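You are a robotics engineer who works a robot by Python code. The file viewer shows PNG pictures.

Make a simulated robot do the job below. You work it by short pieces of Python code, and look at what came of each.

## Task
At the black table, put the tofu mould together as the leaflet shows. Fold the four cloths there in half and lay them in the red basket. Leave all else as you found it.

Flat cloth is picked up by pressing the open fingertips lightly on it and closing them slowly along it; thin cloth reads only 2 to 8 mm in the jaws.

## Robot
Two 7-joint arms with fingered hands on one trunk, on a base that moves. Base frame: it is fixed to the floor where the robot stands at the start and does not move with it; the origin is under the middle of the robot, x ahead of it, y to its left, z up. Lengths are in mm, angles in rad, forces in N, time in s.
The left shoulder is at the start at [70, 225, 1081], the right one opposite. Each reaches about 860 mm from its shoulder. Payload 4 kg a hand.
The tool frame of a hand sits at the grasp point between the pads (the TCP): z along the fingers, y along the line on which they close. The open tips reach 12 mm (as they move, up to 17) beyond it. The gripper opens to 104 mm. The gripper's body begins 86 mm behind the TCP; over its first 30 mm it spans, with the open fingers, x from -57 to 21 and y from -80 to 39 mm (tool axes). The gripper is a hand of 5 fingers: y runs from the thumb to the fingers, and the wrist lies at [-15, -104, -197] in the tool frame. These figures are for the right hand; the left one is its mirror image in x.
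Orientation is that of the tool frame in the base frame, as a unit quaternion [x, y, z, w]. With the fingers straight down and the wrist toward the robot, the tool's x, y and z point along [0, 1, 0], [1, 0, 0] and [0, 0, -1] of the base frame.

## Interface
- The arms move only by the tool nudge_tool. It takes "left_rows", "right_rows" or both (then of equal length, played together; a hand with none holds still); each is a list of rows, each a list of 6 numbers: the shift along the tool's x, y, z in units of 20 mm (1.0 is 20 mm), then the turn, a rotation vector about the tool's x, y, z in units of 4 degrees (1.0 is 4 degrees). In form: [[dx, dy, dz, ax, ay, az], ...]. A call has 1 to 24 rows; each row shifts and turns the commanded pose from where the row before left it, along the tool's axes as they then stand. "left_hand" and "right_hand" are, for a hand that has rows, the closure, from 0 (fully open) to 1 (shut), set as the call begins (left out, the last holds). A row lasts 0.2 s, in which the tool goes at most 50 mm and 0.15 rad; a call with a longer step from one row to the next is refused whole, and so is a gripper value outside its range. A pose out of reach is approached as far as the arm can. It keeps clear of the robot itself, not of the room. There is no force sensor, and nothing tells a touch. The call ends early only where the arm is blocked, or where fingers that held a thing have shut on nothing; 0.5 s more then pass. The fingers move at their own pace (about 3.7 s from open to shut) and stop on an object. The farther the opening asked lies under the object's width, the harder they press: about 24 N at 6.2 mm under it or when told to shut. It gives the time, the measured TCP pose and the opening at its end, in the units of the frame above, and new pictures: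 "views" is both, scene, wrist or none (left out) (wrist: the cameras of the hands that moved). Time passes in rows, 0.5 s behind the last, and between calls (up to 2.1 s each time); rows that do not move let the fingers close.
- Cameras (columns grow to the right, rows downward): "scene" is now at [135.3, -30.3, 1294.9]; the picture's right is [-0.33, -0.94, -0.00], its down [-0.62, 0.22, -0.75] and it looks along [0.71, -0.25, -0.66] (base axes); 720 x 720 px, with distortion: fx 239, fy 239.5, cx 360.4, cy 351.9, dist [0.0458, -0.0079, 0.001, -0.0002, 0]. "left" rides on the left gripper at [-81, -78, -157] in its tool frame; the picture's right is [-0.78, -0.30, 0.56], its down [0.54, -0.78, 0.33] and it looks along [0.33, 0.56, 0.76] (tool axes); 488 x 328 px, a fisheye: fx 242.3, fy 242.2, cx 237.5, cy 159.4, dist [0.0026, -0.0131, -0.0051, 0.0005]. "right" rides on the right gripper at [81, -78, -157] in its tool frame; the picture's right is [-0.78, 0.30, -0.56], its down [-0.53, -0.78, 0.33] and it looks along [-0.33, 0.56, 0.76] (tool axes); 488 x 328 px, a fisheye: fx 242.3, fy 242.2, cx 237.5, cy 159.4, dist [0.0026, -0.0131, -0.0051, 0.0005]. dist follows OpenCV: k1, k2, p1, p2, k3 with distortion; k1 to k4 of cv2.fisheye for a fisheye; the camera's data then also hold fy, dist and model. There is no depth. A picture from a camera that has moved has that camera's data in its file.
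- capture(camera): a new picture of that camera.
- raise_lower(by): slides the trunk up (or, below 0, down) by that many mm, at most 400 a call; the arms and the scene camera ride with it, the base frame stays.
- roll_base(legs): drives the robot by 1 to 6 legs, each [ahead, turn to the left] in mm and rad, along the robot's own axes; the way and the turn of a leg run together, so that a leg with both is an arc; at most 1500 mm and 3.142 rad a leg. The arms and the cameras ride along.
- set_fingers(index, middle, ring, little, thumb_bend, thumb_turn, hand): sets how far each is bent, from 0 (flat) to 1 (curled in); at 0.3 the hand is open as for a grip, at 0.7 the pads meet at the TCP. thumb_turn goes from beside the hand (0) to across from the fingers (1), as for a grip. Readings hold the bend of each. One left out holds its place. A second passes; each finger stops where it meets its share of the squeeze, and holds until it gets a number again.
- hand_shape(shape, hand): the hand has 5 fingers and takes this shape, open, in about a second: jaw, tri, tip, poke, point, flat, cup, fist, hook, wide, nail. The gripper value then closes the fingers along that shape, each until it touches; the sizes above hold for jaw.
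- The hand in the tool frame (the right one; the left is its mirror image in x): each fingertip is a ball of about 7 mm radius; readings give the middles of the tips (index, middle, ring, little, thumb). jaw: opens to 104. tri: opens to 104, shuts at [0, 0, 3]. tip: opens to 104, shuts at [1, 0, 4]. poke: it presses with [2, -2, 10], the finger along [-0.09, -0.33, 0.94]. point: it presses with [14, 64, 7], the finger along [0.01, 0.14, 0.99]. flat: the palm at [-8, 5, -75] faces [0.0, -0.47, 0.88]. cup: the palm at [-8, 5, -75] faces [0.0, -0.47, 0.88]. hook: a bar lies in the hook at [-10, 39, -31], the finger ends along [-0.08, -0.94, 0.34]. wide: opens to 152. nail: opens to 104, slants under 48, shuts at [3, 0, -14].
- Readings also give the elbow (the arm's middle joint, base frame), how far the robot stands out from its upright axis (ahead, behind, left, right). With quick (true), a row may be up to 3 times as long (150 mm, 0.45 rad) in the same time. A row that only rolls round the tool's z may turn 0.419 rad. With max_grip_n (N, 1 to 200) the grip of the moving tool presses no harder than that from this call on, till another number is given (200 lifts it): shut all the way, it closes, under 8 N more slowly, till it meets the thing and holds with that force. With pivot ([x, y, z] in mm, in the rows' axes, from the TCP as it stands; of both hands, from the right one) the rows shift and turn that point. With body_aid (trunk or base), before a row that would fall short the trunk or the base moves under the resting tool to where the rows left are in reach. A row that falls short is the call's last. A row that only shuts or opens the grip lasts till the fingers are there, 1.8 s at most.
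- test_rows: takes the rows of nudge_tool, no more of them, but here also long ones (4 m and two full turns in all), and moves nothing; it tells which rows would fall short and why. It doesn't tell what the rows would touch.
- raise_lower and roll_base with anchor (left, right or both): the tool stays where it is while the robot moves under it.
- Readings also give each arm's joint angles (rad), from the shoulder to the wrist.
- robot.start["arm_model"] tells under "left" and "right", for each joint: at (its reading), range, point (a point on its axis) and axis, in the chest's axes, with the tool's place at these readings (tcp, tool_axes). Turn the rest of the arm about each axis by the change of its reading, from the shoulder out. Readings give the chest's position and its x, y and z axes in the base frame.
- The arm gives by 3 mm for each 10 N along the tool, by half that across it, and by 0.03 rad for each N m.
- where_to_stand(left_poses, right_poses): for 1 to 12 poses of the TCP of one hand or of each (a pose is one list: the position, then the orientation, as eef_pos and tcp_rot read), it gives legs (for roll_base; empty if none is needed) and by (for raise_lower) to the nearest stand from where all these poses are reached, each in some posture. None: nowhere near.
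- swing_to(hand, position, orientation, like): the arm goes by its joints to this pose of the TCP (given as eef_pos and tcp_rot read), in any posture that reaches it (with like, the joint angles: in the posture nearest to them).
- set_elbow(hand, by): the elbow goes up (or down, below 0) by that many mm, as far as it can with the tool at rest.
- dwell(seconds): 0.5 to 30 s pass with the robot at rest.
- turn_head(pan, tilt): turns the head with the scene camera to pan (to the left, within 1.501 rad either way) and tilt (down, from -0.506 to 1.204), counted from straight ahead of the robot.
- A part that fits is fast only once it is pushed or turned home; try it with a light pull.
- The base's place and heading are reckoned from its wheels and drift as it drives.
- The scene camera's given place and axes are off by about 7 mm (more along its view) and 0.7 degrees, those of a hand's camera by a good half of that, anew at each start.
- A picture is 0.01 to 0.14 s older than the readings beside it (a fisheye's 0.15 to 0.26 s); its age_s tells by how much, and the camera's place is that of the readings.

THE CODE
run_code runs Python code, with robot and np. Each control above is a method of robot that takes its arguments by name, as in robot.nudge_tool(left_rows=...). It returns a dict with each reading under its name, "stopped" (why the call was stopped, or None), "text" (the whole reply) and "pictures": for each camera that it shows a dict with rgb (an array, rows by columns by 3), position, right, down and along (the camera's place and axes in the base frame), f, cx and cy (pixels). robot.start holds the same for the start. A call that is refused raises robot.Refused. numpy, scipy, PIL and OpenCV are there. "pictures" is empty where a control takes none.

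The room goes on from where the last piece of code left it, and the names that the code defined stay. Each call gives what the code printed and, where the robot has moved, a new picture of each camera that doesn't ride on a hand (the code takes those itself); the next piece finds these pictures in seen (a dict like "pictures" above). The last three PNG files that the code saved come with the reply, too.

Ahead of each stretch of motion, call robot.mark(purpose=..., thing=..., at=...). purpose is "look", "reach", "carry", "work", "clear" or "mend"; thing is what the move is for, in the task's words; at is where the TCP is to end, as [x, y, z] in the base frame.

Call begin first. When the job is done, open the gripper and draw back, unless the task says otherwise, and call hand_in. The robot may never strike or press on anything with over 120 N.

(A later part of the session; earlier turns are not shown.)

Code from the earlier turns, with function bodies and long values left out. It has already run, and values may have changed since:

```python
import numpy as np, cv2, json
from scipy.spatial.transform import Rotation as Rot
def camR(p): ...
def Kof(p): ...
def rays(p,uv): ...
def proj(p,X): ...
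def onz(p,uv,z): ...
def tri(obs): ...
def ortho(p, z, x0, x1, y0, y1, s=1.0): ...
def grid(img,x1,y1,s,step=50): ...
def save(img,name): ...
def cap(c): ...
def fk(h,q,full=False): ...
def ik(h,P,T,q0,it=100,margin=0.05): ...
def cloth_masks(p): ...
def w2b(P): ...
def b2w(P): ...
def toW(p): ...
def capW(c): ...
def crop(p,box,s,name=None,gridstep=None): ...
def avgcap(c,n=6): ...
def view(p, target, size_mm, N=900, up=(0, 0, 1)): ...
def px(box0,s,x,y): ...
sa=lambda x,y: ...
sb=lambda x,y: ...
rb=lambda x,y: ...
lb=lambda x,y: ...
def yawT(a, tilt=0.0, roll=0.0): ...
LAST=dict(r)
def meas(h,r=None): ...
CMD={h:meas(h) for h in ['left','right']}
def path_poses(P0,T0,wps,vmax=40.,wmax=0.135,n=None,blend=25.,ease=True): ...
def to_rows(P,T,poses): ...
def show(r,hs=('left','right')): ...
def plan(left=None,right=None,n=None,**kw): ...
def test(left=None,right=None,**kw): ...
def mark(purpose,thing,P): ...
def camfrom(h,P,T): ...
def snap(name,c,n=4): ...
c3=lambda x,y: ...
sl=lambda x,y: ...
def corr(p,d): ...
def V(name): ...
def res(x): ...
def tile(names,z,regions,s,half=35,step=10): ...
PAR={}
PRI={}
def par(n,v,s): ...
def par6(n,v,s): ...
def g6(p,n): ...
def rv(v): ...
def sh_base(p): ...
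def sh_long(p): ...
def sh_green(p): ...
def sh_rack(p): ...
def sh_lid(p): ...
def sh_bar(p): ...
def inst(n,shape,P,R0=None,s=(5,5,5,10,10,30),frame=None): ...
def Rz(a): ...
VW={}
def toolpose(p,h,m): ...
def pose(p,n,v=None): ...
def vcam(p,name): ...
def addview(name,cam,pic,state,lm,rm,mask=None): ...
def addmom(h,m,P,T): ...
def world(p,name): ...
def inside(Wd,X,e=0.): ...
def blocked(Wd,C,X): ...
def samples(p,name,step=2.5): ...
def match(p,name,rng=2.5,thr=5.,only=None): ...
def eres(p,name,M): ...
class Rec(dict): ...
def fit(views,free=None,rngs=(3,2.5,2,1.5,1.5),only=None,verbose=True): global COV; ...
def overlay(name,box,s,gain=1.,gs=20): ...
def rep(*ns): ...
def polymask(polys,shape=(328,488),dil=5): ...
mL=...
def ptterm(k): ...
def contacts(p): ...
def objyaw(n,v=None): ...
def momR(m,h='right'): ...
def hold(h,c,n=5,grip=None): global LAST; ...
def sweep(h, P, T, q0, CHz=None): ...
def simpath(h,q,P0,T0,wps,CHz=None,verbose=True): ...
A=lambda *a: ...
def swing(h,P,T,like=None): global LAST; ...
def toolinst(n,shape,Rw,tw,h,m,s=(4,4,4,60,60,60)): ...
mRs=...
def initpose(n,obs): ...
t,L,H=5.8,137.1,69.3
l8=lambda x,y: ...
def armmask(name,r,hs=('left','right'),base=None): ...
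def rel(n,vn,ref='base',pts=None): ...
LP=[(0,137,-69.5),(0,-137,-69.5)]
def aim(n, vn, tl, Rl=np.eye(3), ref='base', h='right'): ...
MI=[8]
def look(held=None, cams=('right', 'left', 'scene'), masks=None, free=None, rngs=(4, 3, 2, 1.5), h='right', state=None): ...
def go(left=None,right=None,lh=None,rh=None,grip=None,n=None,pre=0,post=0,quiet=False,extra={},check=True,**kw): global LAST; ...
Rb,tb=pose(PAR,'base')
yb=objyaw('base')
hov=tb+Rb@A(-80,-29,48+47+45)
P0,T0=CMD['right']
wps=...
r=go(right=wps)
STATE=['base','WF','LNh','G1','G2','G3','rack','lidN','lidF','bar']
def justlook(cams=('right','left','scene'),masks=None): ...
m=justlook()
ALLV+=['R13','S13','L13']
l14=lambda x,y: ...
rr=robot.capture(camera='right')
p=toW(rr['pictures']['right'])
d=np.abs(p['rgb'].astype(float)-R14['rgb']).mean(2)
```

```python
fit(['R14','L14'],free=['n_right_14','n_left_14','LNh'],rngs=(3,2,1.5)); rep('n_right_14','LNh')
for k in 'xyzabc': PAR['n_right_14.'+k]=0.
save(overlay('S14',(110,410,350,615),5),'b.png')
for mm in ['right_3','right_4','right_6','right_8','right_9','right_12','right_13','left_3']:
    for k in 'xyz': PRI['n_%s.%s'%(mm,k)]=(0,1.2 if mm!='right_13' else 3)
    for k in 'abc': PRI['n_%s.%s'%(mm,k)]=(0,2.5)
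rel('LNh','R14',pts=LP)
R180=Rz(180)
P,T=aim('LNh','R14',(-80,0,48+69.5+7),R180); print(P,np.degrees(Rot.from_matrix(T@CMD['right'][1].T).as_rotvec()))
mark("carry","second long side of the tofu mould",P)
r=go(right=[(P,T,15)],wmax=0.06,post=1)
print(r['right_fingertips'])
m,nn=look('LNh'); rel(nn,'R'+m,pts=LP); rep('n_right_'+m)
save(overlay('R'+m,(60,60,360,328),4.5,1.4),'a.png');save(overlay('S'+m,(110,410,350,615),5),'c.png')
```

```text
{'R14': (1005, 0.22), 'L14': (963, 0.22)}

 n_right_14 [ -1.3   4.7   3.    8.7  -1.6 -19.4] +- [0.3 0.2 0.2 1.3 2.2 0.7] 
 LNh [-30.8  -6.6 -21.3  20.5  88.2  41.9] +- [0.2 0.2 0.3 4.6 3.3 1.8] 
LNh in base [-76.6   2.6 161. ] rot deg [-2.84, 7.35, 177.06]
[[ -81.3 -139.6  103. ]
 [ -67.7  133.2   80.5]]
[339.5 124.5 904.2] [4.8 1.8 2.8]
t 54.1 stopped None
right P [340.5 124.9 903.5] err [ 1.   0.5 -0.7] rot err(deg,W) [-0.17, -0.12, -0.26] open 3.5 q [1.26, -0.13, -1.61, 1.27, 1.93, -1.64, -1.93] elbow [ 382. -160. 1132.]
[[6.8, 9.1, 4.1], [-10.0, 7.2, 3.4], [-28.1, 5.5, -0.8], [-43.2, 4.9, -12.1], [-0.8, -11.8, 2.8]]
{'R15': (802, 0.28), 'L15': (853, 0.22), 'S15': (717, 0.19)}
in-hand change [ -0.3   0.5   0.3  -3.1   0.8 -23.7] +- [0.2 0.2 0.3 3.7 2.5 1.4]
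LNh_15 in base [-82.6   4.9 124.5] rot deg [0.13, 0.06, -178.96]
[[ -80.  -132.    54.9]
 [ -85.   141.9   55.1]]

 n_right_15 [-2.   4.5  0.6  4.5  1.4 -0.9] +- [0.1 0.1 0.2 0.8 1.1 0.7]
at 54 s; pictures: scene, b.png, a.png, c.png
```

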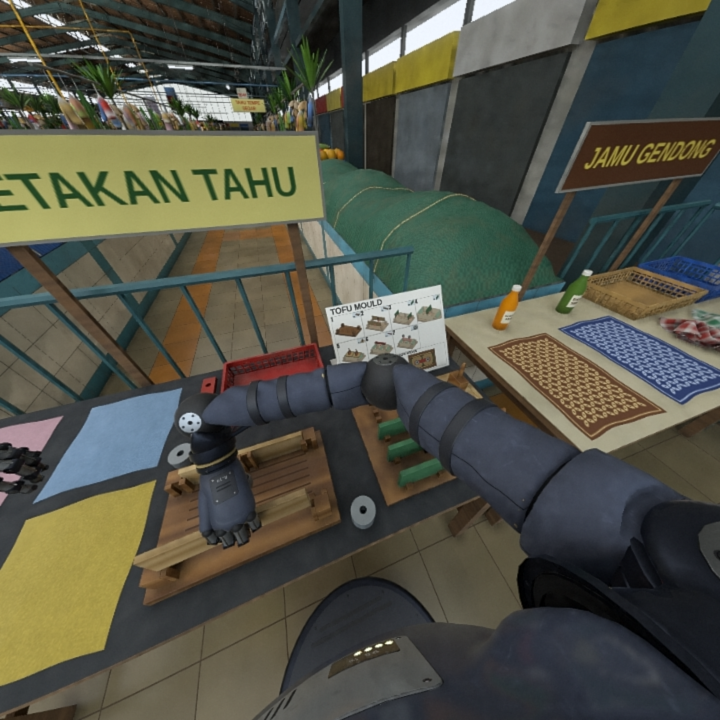

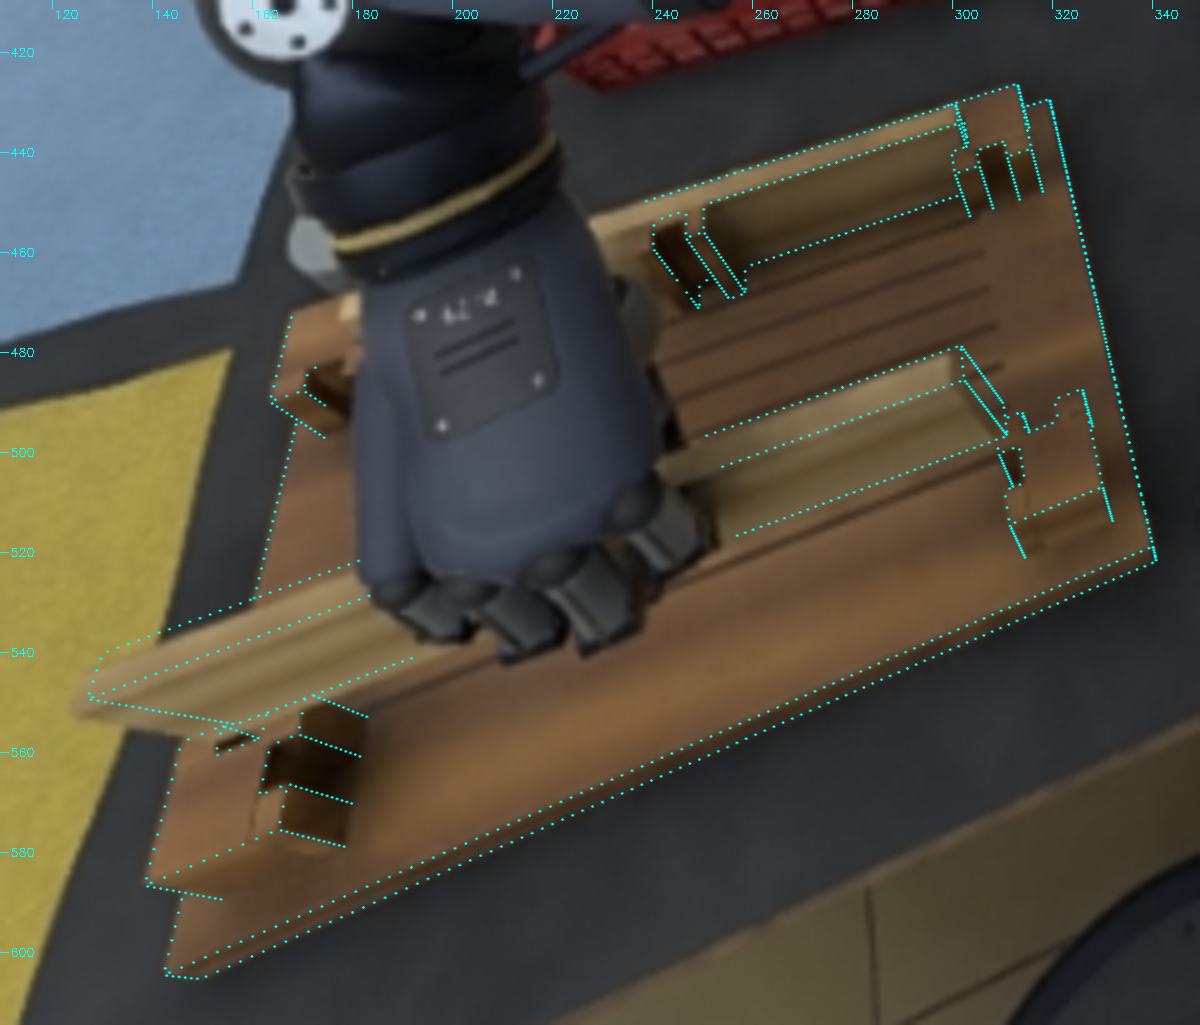

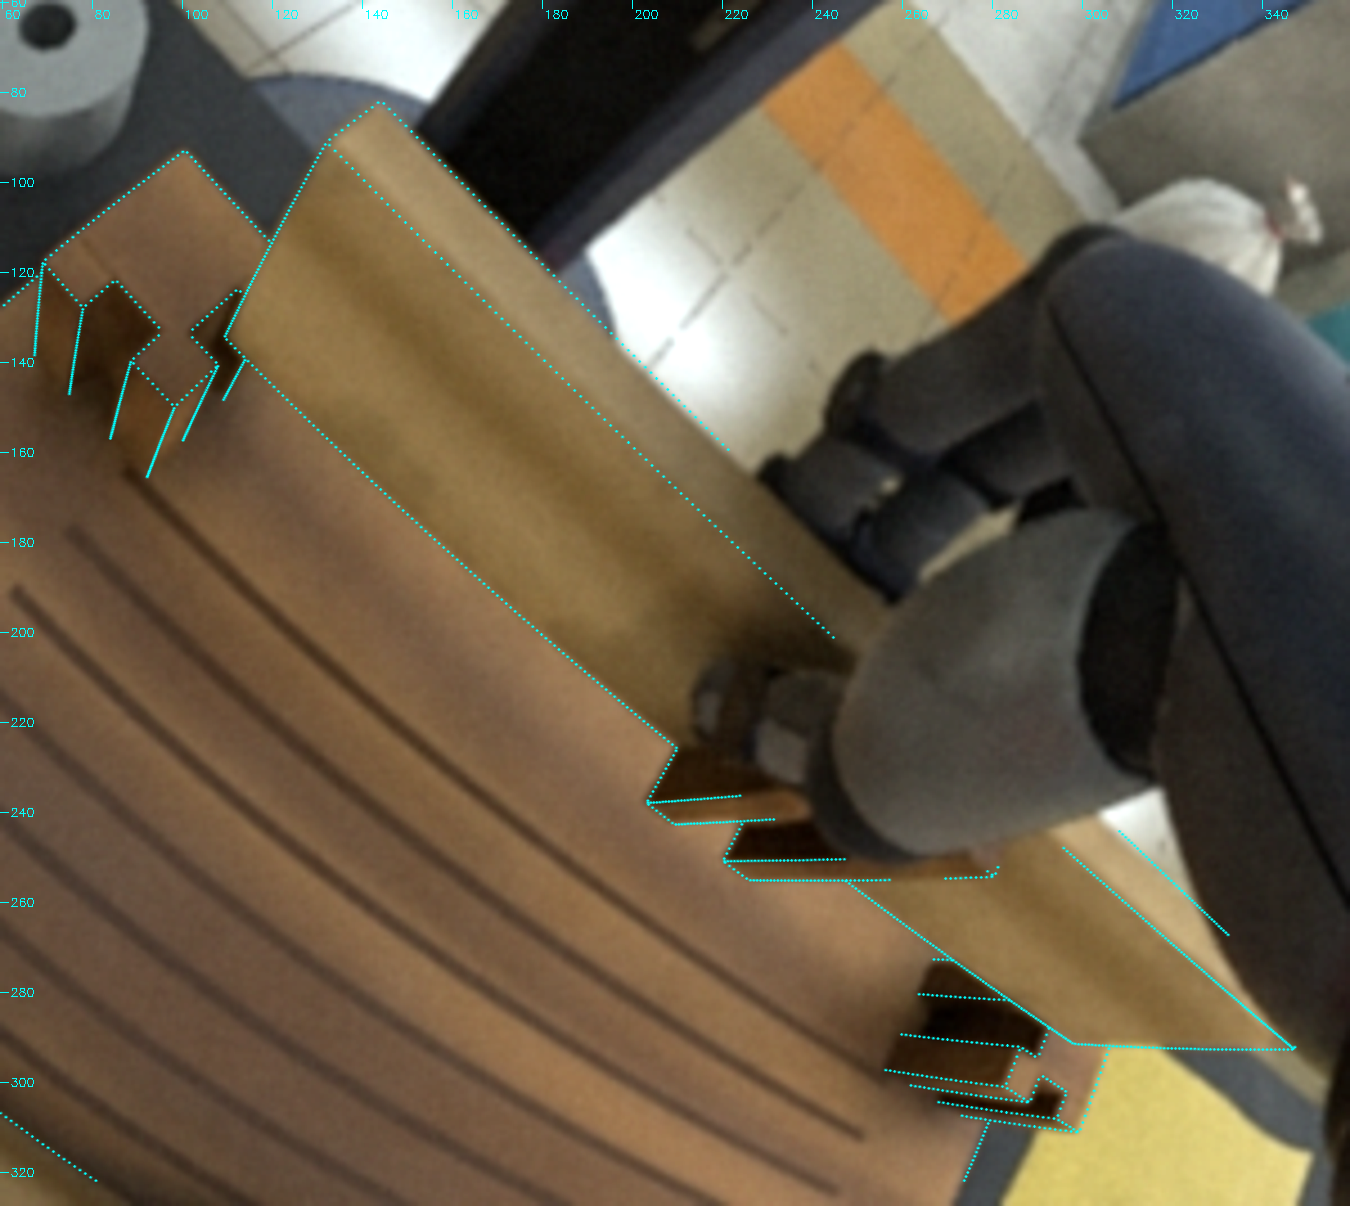

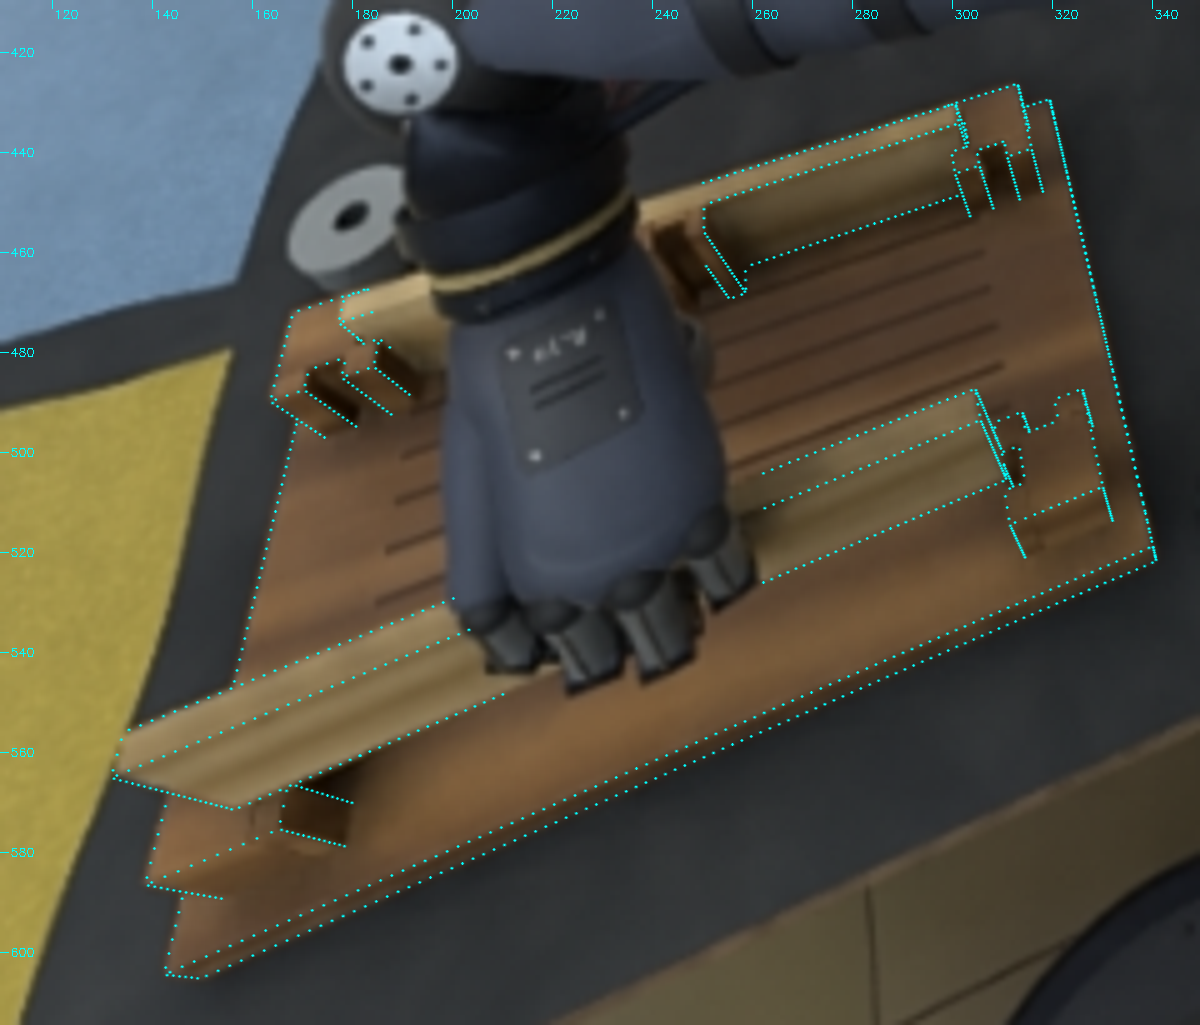

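```python
for k in 'xyz': PRI['n_right_15.'+k]=(0,.8)
ALLV+=['R15','S15','L15']; fit(ALLV,rngs=(2,1.5,1.5)); rep('LL','be','pt','sw','PH','pH','zt','G1','G2','G3','base','cal_right','cal_left','cal_scene','n_right_15','n_right_12','n_right_5','n_right_2')
rel(nn,'R'+m,pts=LP)
for k in 'xyzabc': PAR['LNh.'+k]=PAR[nn+'.'+k]
P,T=aim(nn,'R'+m,(-80,0,48+69.5+3),R180)
mark("carry","second long side of the tofu mould",P)
r=go(right=[(P,T)],n=2,post=1)
m,nn=look('LNh'); rel(nn,'R'+m,pts=LP); rep('n_right_'+m)
save(overlay('S'+m,(110,410,350,615),5),'c.png')
```

```text
{'S2': (1329, 0.14), 'L2': (766, 0.17), 'R2': (1371, 0.16), 'L3': (915, 0.21), 'R3': (775, 0.19), 'R4': (778, 0.18), 'R5': (992, 0.18), 'R6': (652, 0.22), 'R8': (892, 0.18), 'L8': (632, 0.18), 'S8': (533, 0.15), 'R9': (883, 0.17), 'L9': (541, 0.18), 'R12': (801, 0.17), 'L12': (502, 0.18), 'R13': (692, 0.18), 'S13': (1060, 0.13), 'L13': (889, 0.2), 'R15': (802, 0.22), 'S15': (717, 0.17), 'L15': (869, 0.21)}
LL=273.79(0.32) be=138.94(0.18) pt=11.59(0.07) sw=14.41(0.10) PH=68.73(0.24) pH=48.28(0.16) zt=779.89(1.04) 
 G1 [ 458.  -253.9  856.1   -0.2   -5.8    5. ] +- [0.5 0.5 1.1 1.9 4.6 2.3] 
 G2 [ 393.  -253.6  856.1    0.2   -2.5    6.4] +- [0.5 0.5 1.1 2.  7.4 3.5] 
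 G3 [ 328.  -253.4  856.1    0.1   -8.     8.5] +- [0.5 0.6 1.1 2.  7.9 3.5] 
 base [422.3 151.8 802.2  -0.8  -0.    3.7] +- [0.3 0.3 1.  0.5 0.6 1. ] 
 cal_right [ 3.2  2.1  4.3 -3.3  2.7 -1.6] +- [0.8 0.5 0.8 1.2 1.  1. ] 
 cal_left [ 1.7  1.2 -5.  -8.1  1.3 -1.3] +- [0.8 0.7 1.  1.  1.  1. ] 
 cal_scene [  0.5   0.7   6.1 -12.1  -9.5   8.8] +- [0.8 1.1 1.  1.2 1.1 0.9] 
 n_right_15 [-1.   1.3  0.7  2.   0.2  0.2] +- [0.7 0.7 0.4 1.  1.2 0.9] 
 n_right_12 [-0.8  0.8 -0.5 -0.3 -0.1 -0. ] +- [0.5 0.5 0.4 1.4 1.5 1.1] 
 n_right_5 [ 0.1  0.2 -0.1  0.2 -0.6  1.7] +- [0.3 0.3 0.3 1.  1.1 0.8] 
 n_right_2 [ 0.2  0.1 -0.2  0.6 -0.1 -0.8] +- [0.4 0.4 0.4 1.  1.1 0.8] 
LNh_15 in base [-82.8   5.1 125.3] rot deg [0.09, -0.03, -178.91]
[[ -80.1 -131.9   55.8]
 [ -85.3  142.    55.7]]
t 54.9 stopped None
right P [342.7 119.8 899.4] err [ 1.2  0.4 -0. ] rot err(deg,W) [0.2, -0.25, 0.06] open 3.5 q [1.26, -0.11, -1.61, 1.29, 1.92, -1.62, -1.93] elbow [ 382. -167. 1130.]
{'R16': (798, 0.27), 'L16': (862, 0.22), 'S16': (717, 0.2)}
in-hand change [ 0.2 -0.  -0.5 -0.3 -4.  -0.7] +- [0.2 0.2 0.3 4.1 2.9 1.6]
LNh_16 in base [-80.4   0.3 121.4] rot deg [0.07, 0.87, -179.65]
[[ -79.5 -136.1   50.6]
 [ -81.2  137.9   53.3]]

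 n_right_16 [-1.4  2.   0.4  1.4  0.8  0.1] +- [0.1 0.1 0.2 0.8 1.1 0.7]
at 55 s; pictures: scene, c.png
```

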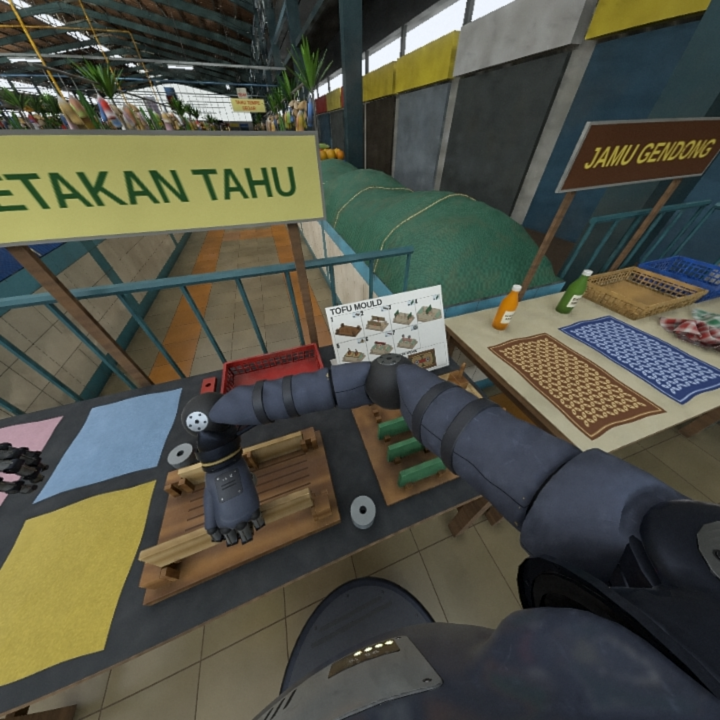

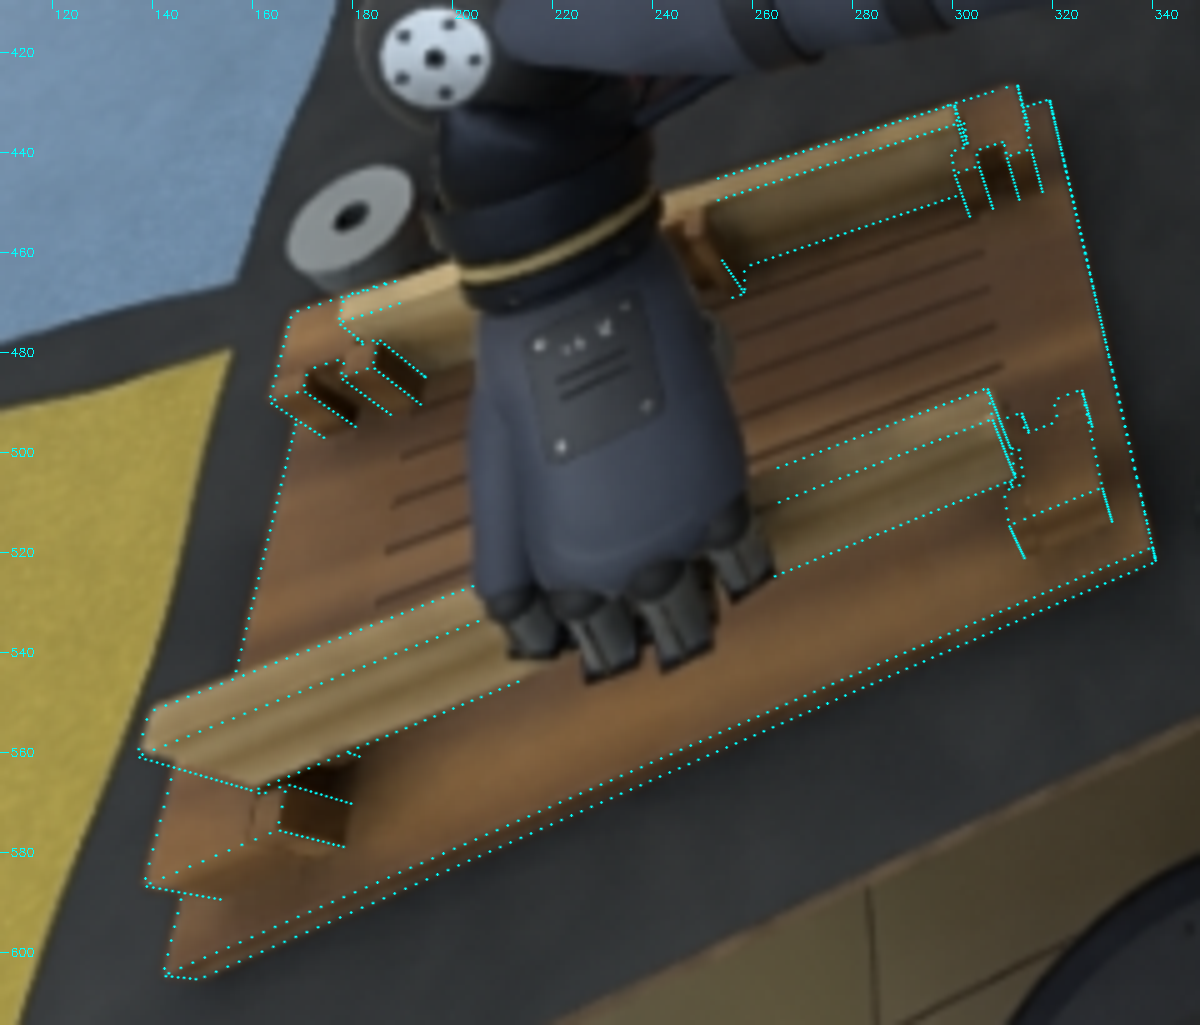

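```python
print(LAST['time_s'],m,nn)
chk=capW('right'); print(chk['position']-VW['R'+m]['pic']['position'])
assert np.abs(chk['position']-VW['R'+m]['pic']['position']).max()<1.5
P1,T1=aim(nn,'R'+m,(-80,0,48+69+3),R180); P2,T2=aim(nn,'R'+m,(-80,0,48+69-9),R180)
mark("carry","second long side of the tofu mould",P2)
r=go(right=[(P1,T1,2.0),(P2,T2,3.5)],ease=False,blend=0,post=1)
m,nn=look('LNh'); rel(nn,'R'+m,pts=LP); rep('n_right_'+m)
save(overlay('S'+m,(110,410,350,615),5),'c.png')
```

```text
54.9 16 LNh_16
[0. 0. 0.]
t 56.2 stopped None
right P [343.1 119.4 885.9] err [ 1.4  0.5 -0.4] rot err(deg,W) [0.11, -0.07, -0.15] open 3.5 q [1.24, -0.12, -1.62, 1.26, 1.91, -1.62, -1.94] elbow [ 379. -166. 1123.]
{'R17': (758, 0.28), 'L17': (848, 0.19), 'S17': (688, 0.17)}
in-hand change [ 0.1  0.1  0.1  1.5 -9.3 -0.5] +- [0.2 0.2 0.3 4.2 2.6 1.4]
LNh_17 in base [-79.2  -0.9 108.5] rot deg [0.19, -0.73, 179.79]
[[ -79.9 -137.4   37.9]
 [ -78.8  136.6   40.1]]

 n_right_17 [-1.   1.1  1.4  1.6 -0.1 -0.3] +- [0.1 0.1 0.2 0.8 1.1 0.7]
at 56 s; pictures: scene, c.png
```

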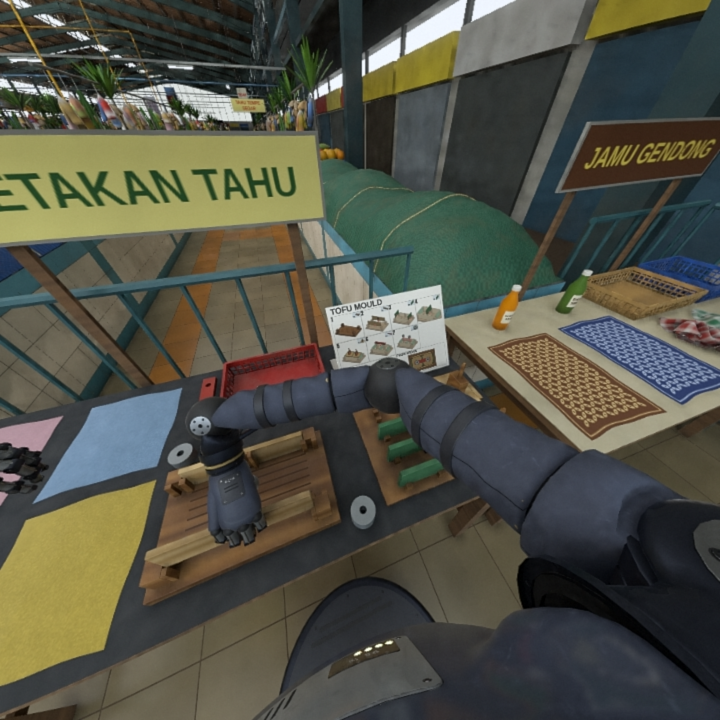

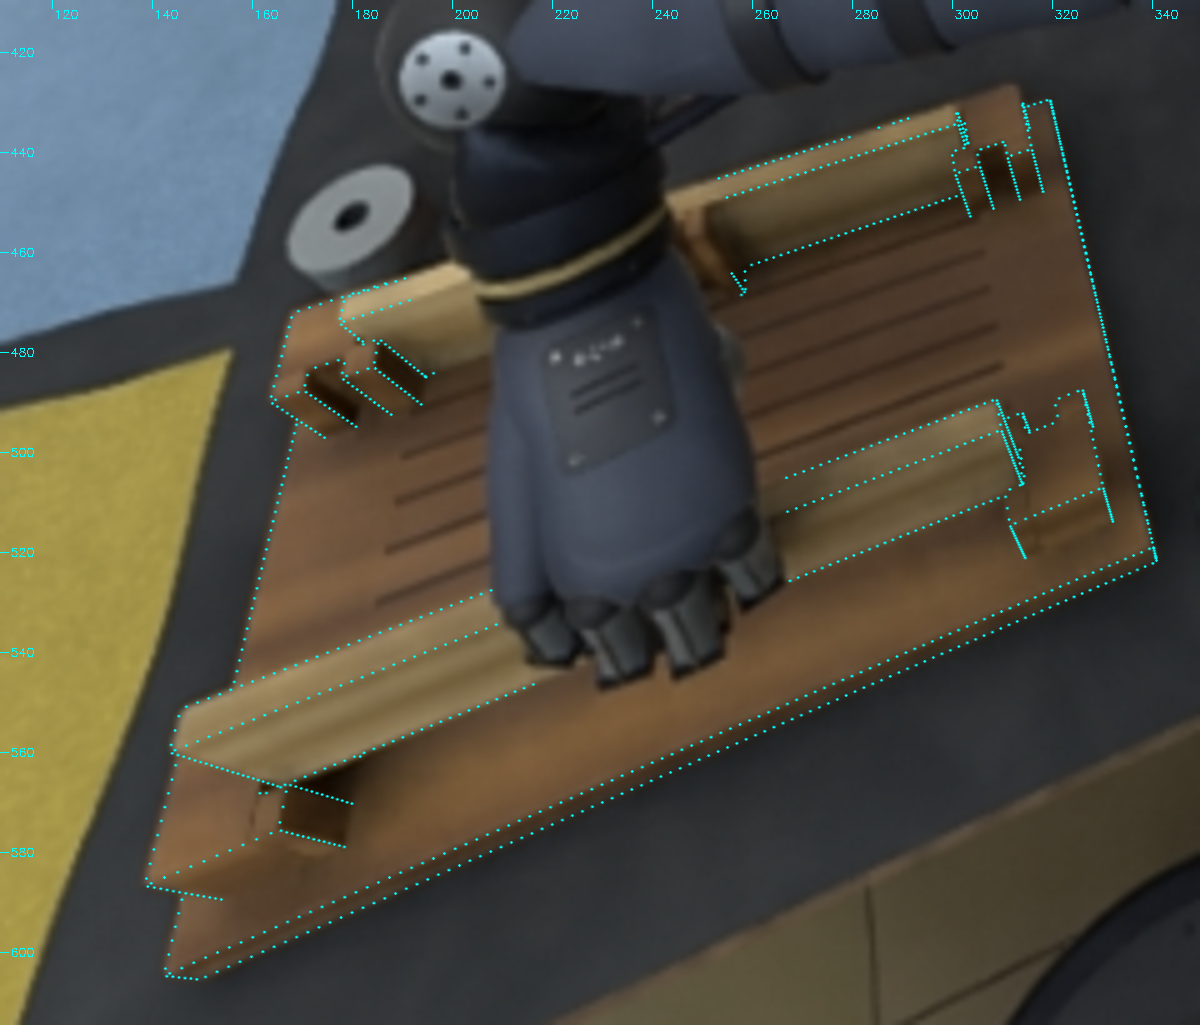

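```python
P2,T2=aim(nn,'R'+m,(-80,-0.3,69-1.0),R180)
mark("carry","second long side of the tofu mould",P2)
r=go(right=[(P2,T2,10)],post=1)
m,nn=look('LNh'); rel(nn,'R'+m,pts=LP); rep('n_right_'+m)
save(overlay('R'+m,(0,0,488,328),3,1.4),'a.png')
# reach check for the green boards
q=np.array(r['right_joint angles']); P0,T0=CMD['right']
for CHz in (None,1310):
    print(CHz); simpath('right',q,P0,T0,[(P0+[0,0,80],T0),(A(440,-80,950),yawT(95)),(A(458,-254,900),yawT(8)),(A(458,-254,833),yawT(8)),(A(423,302,930),yawT(98)),(A(423,302,850),yawT(98)),(A(393,-254,900),yawT(8)),(A(393,-254,833),yawT(8)),(A(423,2,850),yawT(98)),(A(328,-254,930),yawT(8)),(A(328,-254,833),yawT(8))],CHz)
```

```text
t 57.7 stopped None
right P [341.4 119.8 848.5] err [0.2 0.5 2.5] rot err(deg,W) [0.18, 0.14, -0.2] open 3.5 q [1.15, -0.14, -1.63, 1.18, 1.82, -1.62, -1.99] elbow [ 368. -158. 1098.]
{'R18': (698, 0.22), 'L18': (752, 0.19), 'S18': (596, 0.17)}
in-hand change [-0.2  0.2 -0.1  6.7  2.4 -1. ] +- [0.2 0.2 0.3 3.8 2.6 1.6]
LNh_18 in base [-80.7   0.1  69.7] rot deg [0.22, -0.07, -179.97]
[[ -80.4 -137.     0.3]
 [ -80.6  137.     0. ]]

 n_right_18 [-0.4  1.3  0.   1.1  0.6  0.2] +- [0.1 0.1 0.1 0.8 1.1 0.7] 
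None
[341. 119. 926.] [1.29, -0.11, -1.57, 1.31, 1.95, -1.67, -1.88] err 0.000 margin 0.27 [ 385. -166. 1140.]
[440. -80. 950.] [1.25, 0.81, -1.43, 1.91, 1.72, -1.03, -0.69] err 0.000 margin 0.31 [ 303. -448. 1157.]
[ 458. -254.  900.] [0.88, 1.23, -1.29, 2.22, 0.61, -1.02, 1.05] err 0.000 margin 0.29 [ 174. -528. 1155.]
[ 458. -254.  833.] [0.75, 1.16, -1.33, 2.1, 0.43, -0.92, 1.12] err 0.000 margin 0.30 [ 177. -518. 1126.]
[423. 302. 930.] [1.2, -0.34, -1.42, 1.02, 1.41, -1.02, -0.46] err 0.000 margin 0.06 [ 358.  -95. 1124.]
[423. 302. 850.] [1.08, -0.37, -1.49, 0.86, 1.4, -0.9, -0.61] err 0.000 margin 0.03 [ 337.  -85. 1090.]
[ 393. -254.  900.] [0.71, 1.36, -1.23, 2.42, 0.47, -1.04, 1.16] err 0.000 margin 0.08 [ 134. -541. 1169.]
[ 393. -254.  833.] [0.57, 1.27, -1.29, 2.28, 0.26, -0.95, 1.24] err 0.000 margin 0.11 [ 140. -532. 1137.]
[423.   2. 850.] [1.06, 0.56, -1.49, 1.75, 1.48, -0.91, -0.65] err 0.000 margin 0.23 [ 327. -380. 1090.]
[ 328. -254.  930.] [0.6, 1.57, -1.19, 2.49, 0.39, -1.04, 1.28] err 0.309 margin 0.02 [  89. -553. 1220.]
[ 328. -254.  833.] [0.42, 1.37, -1.32, 2.43, 0.04, -0.97, 1.39] err 0.273 margin 0.02 [ 111. -543. 1157.]
1310
[341. 119. 926.] [1.15, -0.14, -1.63, 1.18, 1.82, -1.62, -1.99] err 0.000 margin 0.21 [ 367. -157. 1176.]
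[440. -80. 950.] [1.05, 0.77, -1.4, 1.81, 1.6, -0.96, -0.78] err 0.000 margin 0.28 [ 292. -438. 1188.]
[ 458. -254.  900.] [0.54, 1.12, -1.1, 2.07, 0.42, -0.93, 1.02] err 0.000 margin 0.44 [ 162. -512. 1177.]
[ 458. -254.  833.] [0.45, 1.02, -1.13, 1.91, 0.28, -0.82, 1.06] err 0.000 margin 0.46 [ 161. -495. 1145.]
[423. 302. 930.] [1.04, -0.37, -1.42, 0.87, 1.33, -0.94, -0.61] err 0.000 margin 0.03 [ 332.  -84. 1160.]
[423. 302. 850.] [0.94, -0.38, -1.51, 0.58, 1.46, -0.8, -0.85] err 0.215 margin 0.02 [ 315.  -81. 1136.]
[ 393. -254.  900.] [0.41, 1.24, -1.13, 2.25, 0.25, -0.94, 1.18] err 0.065 margin 0.02 [ 130. -528. 1198.]
[ 393. -254.  833.] [0.32, 1.13, -1.16, 2.07, 0.09, -0.84, 1.23] err 0.000 margin 0.28 [ 129. -513. 1162.]
[423.   2. 850.] [0.99, 0.5, -1.61, 1.58, 1.51, -0.76, -0.79] err 0.000 margin 0.44 [ 322. -363. 1146.]
[ 328. -254.  930.] [0.26, 1.39, -1.1, 2.48, 0.1, -0.99, 1.33] err 0.000 margin 0.04 [ 100. -544. 1239.]
[ 328. -254.  833.] [0.15, 1.21, -1.16, 2.2, -0.13, -0.87, 1.39] err 0.000 margin 0.06 [  99. -525. 1179.]
at 58 s; pictures: scene, a.png
```

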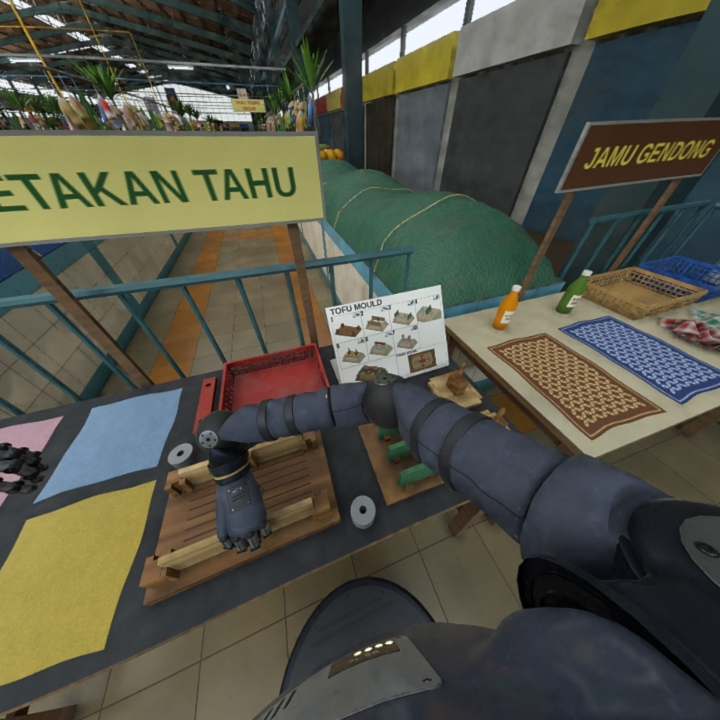

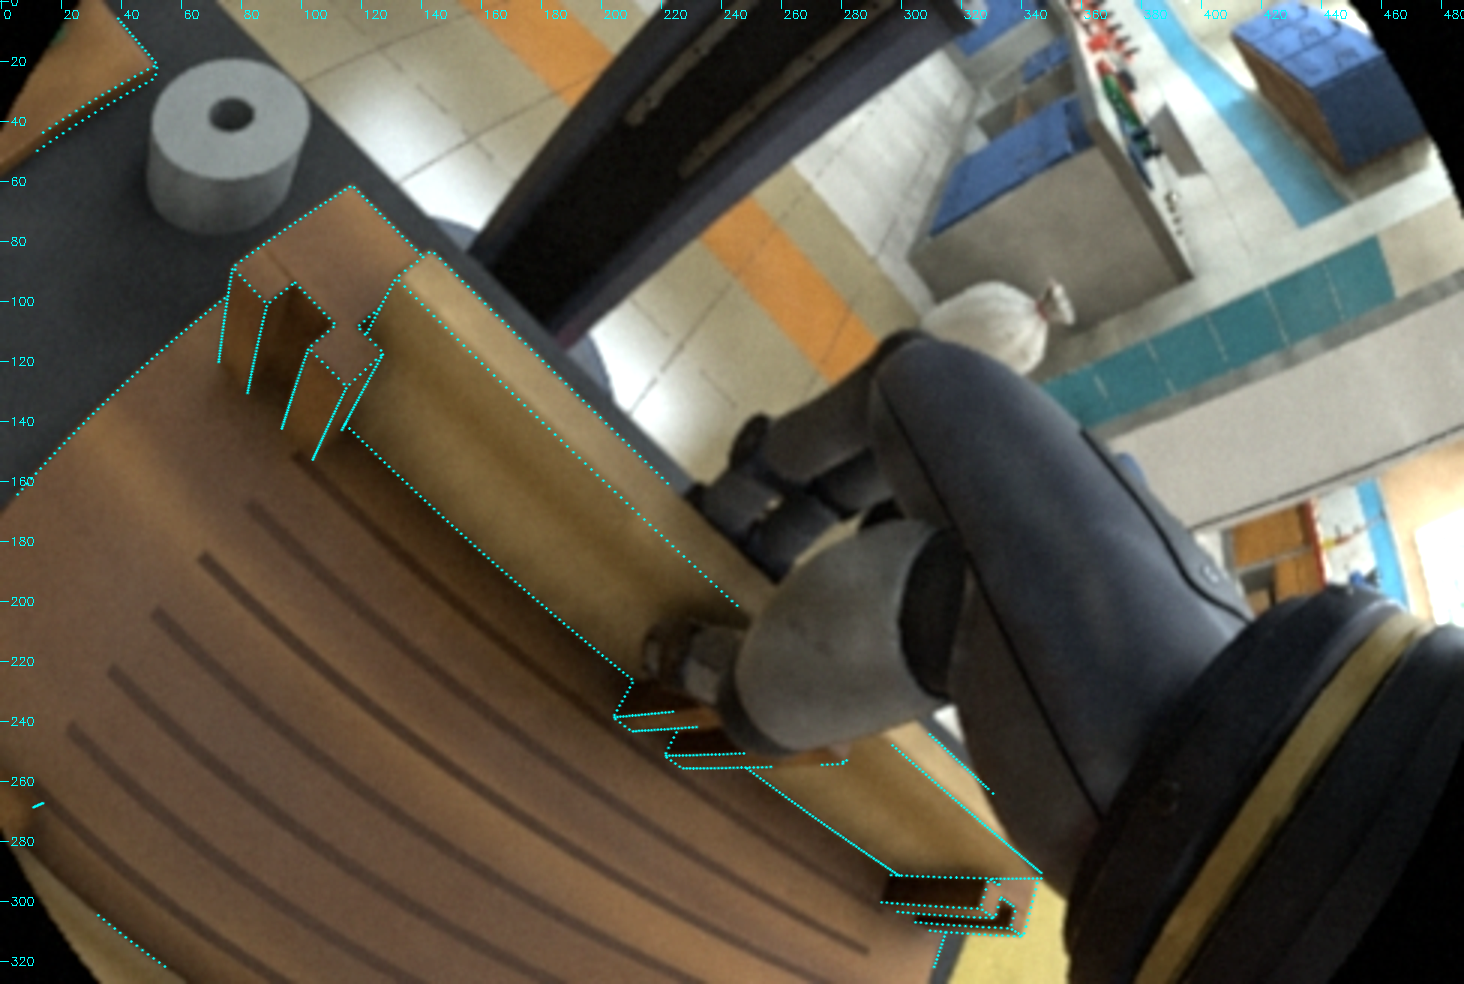

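```python
inst('WN','long',(-80.5,0.1,69.5),R180,(1.5,1.5,1,3,15,8),'base')
STATE=['base','WF','WN','G1','G2','G3','rack','lidN','lidF','bar']
for a in (189,):
    simpath('right',q,P0,T0,[(P0+[0,0,80],T0),(A(458,-254,910),yawT(a)),(A(458,-254,833),yawT(a)),(A(458,-254,940),yawT(a)),(A(423,302,930),yawT(99)),(A(423,302,850),yawT(99)),(A(423,302,930),yawT(99)),(A(393,-254,910),yawT(a)),(A(393,-254,833),yawT(a)),(A(423,2,930),yawT(99)),(A(423,2,850),yawT(99)),(A(328,-254,930),yawT(a)),(A(328,-254,833),yawT(a))])
test(right=[(P0+[0,0,70],T0),(A(458,-254,910),yawT(189)),(A(458,-254,833),yawT(189)),(A(458,-254,940),yawT(189)),(A(423,302,930),yawT(99)),(A(423,302,848),yawT(99))])
```

```text
[341. 119. 926.] [1.29, -0.11, -1.57, 1.31, 1.95, -1.67, -1.88] err 0.000 margin 0.27 [ 385. -166. 1140.]
[ 458. -254.  910.] [1.48, 0.69, -1.82, 1.47, 1.91, -1.79, -2.53] err 0.000 margin 0.22 [ 337. -418. 1203.]
[ 458. -254.  833.] [1.35, 0.63, -1.86, 1.34, 1.84, -1.67, -2.6] err 0.000 margin 0.24 [ 343. -401. 1166.]
[ 458. -254.  940.] [1.54, 0.71, -1.81, 1.5, 1.95, -1.83, -2.5] err 0.000 margin 0.18 [ 335. -423. 1218.]
[423. 302. 930.] [1.33, -0.33, -1.61, 1.01, 1.64, -0.9, -0.49] err 0.000 margin 0.07 [ 368.  -96. 1157.]
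[423. 302. 850.] [1.14, -0.37, -1.61, 0.85, 1.56, -0.84, -0.63] err 0.000 margin 0.03 [ 345.  -83. 1106.]
[423. 302. 930.] [1.27, -0.33, -1.52, 1.01, 1.53, -0.96, -0.49] err 0.000 margin 0.03 [ 364.  -96. 1141.]
[ 393. -254.  910.] [1.37, 0.84, -1.68, 1.76, 1.84, -1.8, -2.35] err 0.000 margin 0.10 [ 302. -455. 1182.]
[ 393. -254.  833.] [1.28, 0.77, -1.79, 1.64, 1.76, -1.65, -2.44] err 0.000 margin 0.23 [ 310. -440. 1156.]
[423.   2. 930.] [1.28, 0.59, -1.53, 1.86, 1.63, -0.95, -0.57] err 0.000 margin 0.36 [ 346. -389. 1149.]
[423.   2. 850.] [1.12, 0.55, -1.57, 1.75, 1.54, -0.87, -0.67] err 0.000 margin 0.66 [ 334. -380. 1104.]
[ 328. -254.  930.] [1.34, 0.97, -1.64, 2.03, 1.86, -1.79, -2.2] err 0.000 margin 0.21 [ 270. -484. 1184.]
[ 328. -254.  833.] [1.23, 0.89, -1.79, 1.88, 1.7, -1.61, -2.3] err 0.000 margin 0.24 [ 281. -467. 1152.]
34 rows; right hand would fall short: row 17 (row 17: the arm would meet the robot's body; short by 38.0 mm and 0.0 rad; the last pose is in reach with the trunk moved by -50.0 mm; with body_aid the robot looks for a place from which the rows are in reach)
right fingertips at the last pose, as now bent (base frame): [[664.0, -414.0, 844.0], [681.0, -409.0, 844.0], [698.0, -404.0, 848.0], [711.0, -397.0, 860.0], [680.0, -431.0, 845.0]]
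at 58 s; pictures: scene
```

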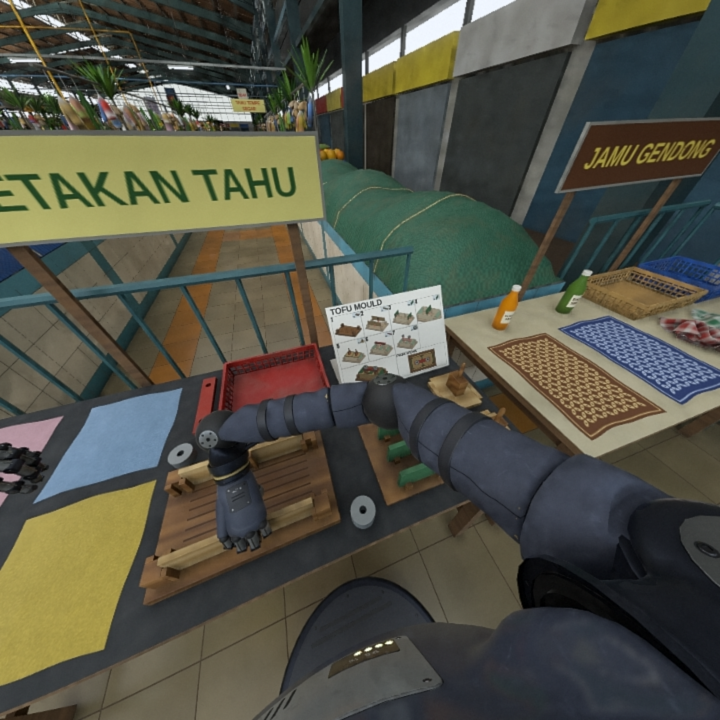

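```python
a=189
for CHz in (1160,):
    simpath('right',q,P0,T0,[(P0+[0,0,80],T0),(A(458,-254,900),yawT(a)),(A(458,-254,833),yawT(a)),(A(458,-254,940),yawT(a)),(A(423,302,930),yawT(99)),(A(423,302,848),yawT(99)),(A(423,302,930),yawT(99)),(A(393,-254,910),yawT(a)),(A(393,-254,833),yawT(a)),(A(393,-254,930),yawT(a)),(A(423,2,930),yawT(99)),(A(423,2,850),yawT(99)),(A(328,-254,930),yawT(a)),(A(328,-254,833),yawT(a))],CHz)
# same poses raised by 70 stand for a trunk 70 lower
up=A(0,0,70)
test(right=[(P0+[0,0,70],T0),(A(458,-254,910)+up,yawT(189)),(A(458,-254,833)+up,yawT(189)),(A(458,-254,935)+up,yawT(189)),(A(423,302,930)+up,yawT(99)),(A(423,302,845)+up,yawT(99))])
test(right=[(P0+[0,0,70],T0),(A(458,-254,935)+up,yawT(189)),(A(423,310,930)+up,yawT(99)),(A(423,310,840)+up,yawT(104))])
```

```text
[341. 119. 926.] [1.41, -0.11, -1.5, 1.36, 2.06, -1.72, -1.79] err 0.000 margin 0.29 [ 394. -168. 1110.]
[ 458. -254.  900.] [1.62, 0.72, -1.83, 1.52, 2.0, -1.86, -2.49] err 0.000 margin 0.14 [ 334. -425. 1167.]
[ 458. -254.  833.] [1.51, 0.68, -1.89, 1.46, 1.94, -1.75, -2.54] err 0.000 margin 0.16 [ 340. -415. 1139.]
[ 458. -254.  940.] [1.71, 0.72, -1.85, 1.54, 2.07, -1.91, -2.47] err 0.000 margin 0.10 [ 331. -427. 1191.]
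[423. 302. 930.] [1.51, -0.32, -1.6, 1.07, 1.78, -0.93, -0.43] err 0.000 margin 0.08 [ 378. -100. 1140.]
[423. 302. 848.] [1.31, -0.34, -1.62, 0.99, 1.64, -0.88, -0.5] err 0.000 margin 0.06 [ 367.  -95. 1082.]
[423. 302. 930.] [1.43, -0.32, -1.49, 1.07, 1.64, -1.01, -0.42] err 0.000 margin 0.07 [ 376.  -99. 1118.]
[ 393. -254.  910.] [1.51, 0.87, -1.66, 1.82, 1.97, -1.9, -2.29] err 0.000 margin 0.11 [ 300. -462. 1145.]
[ 393. -254.  833.] [1.45, 0.83, -1.81, 1.75, 1.88, -1.73, -2.38] err 0.000 margin 0.14 [ 308. -452. 1126.]
[ 393. -254.  930.] [1.65, 0.86, -1.78, 1.83, 2.05, -1.87, -2.31] err 0.000 margin 0.14 [ 301. -461. 1175.]
[423.   2. 930.] [1.54, 0.6, -1.64, 1.91, 1.83, -0.92, -0.53] err 0.000 margin 0.16 [ 356. -392. 1150.]
[423.   2. 850.] [1.36, 0.58, -1.67, 1.85, 1.69, -0.85, -0.59] err 0.000 margin 0.61 [ 352. -388. 1099.]
[ 328. -254.  930.] [1.52, 0.99, -1.62, 2.08, 2.04, -1.88, -2.14] err 0.000 margin 0.13 [ 269. -488. 1150.]
[ 328. -254.  833.] [1.41, 0.94, -1.81, 2.0, 1.84, -1.68, -2.24] err 0.000 margin 0.16 [ 278. -478. 1123.]
34 rows; every row is in reach
right fingertips at the last pose, as now bent (base frame): [[664.0, -414.0, 911.0], [682.0, -409.0, 911.0], [698.0, -404.0, 915.0], [711.0, -397.0, 927.0], [680.0, -431.0, 912.0]]
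30 rows; right hand would fall short: row 15 (row 15: the arm would meet the robot's body; short by 51.0 mm and 0.052 rad; no clear posture reaches the last pose from here; it does with the base 100.0 mm ahead and 0.0 to the left; it does with the tool turned by [0.227, 0.14, 0.0] rad about the base axes; with body_aid the robot looks for a place from which the rows are in reach)
right fingertips at the last pose, as now bent (base frame): [[661.0, -407.0, 906.0], [678.0, -401.0, 906.0], [694.0, -394.0, 910.0], [707.0, -386.0, 922.0], [678.0, -423.0, 907.0]]
at 58 s; pictures: scene
```

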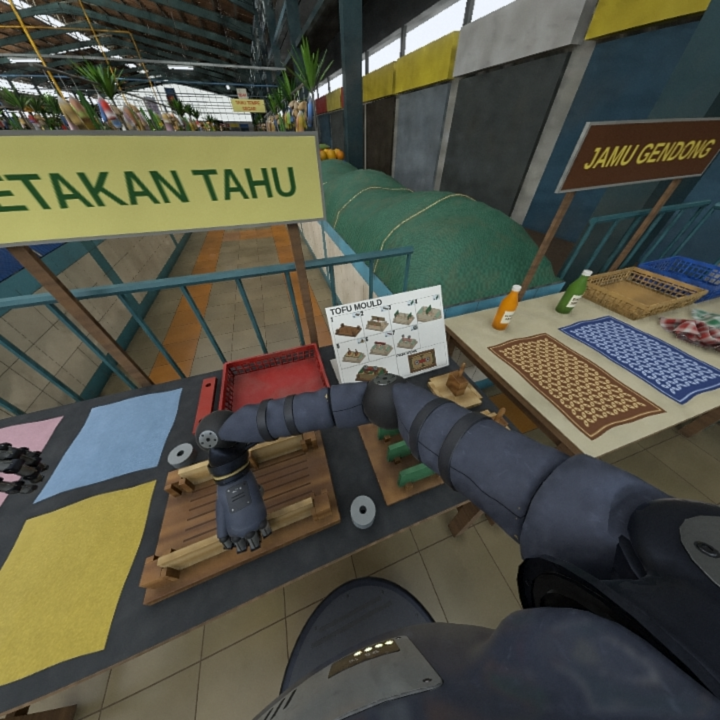

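```python
sh=A(-100,0,0)
def tt(wps,h='right'):
    hs,ps,rows,N=plan(**{h:wps}); k=int(np.ceil(N/24)); t=robot.test_rows(**{h+'_rows':to_rows(*CMD[h],ps[h][::-1][::k][::-1])})['text']; print(N,t.split('\n')[0])
for sh in (A(-100,0,0),A(-100,0,50)):
    print(sh)
    tt([(P0+[0,0,70],T0),(A(458,-254,910)+sh,yawT(189)),(A(458,-254,833)+sh,yawT(189)),(A(458,-254,935)+sh,yawT(189)),(A(423,302,930)+sh,yawT(99)),(A(423,302,845)+sh,yawT(99))])
    tt([(P0+[0,0,70],T0),(A(458,-254,935)+sh,yawT(189)),(A(423,312,930)+sh,yawT(99)),(A(423,312,840)+sh,yawT(104))])
    tt([(P0+[0,0,70],T0),(A(328,-254,930)+sh,yawT(189)),(A(328,-254,833)+sh,yawT(189)),(A(328,-254,935)+sh,yawT(189)),(A(423,152,940)+sh,yawT(99)),(A(423,152,845)+sh,yawT(99))])
print(onz(vcam(PAR,'S2'),[(400,640)],1200))
```

```text
[-100.    0.    0.]
33 every row is in reach
29 right hand would fall short: row 15 (row 15: the arm would meet the robot's body; short by 39.0 mm and 0.052 rad; the last pose is in reach with the trunk moved by -50.0 mm; with body_aid the robot looks for a place from which the rows are in reach)
32 every row is in reach
[-100.    0.   50.]
33 every row is in reach
29 every row is in reach
32 every row is in reach
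[[ 130.7  -50.1 1200. ]]
at 58 s; pictures: scene
```

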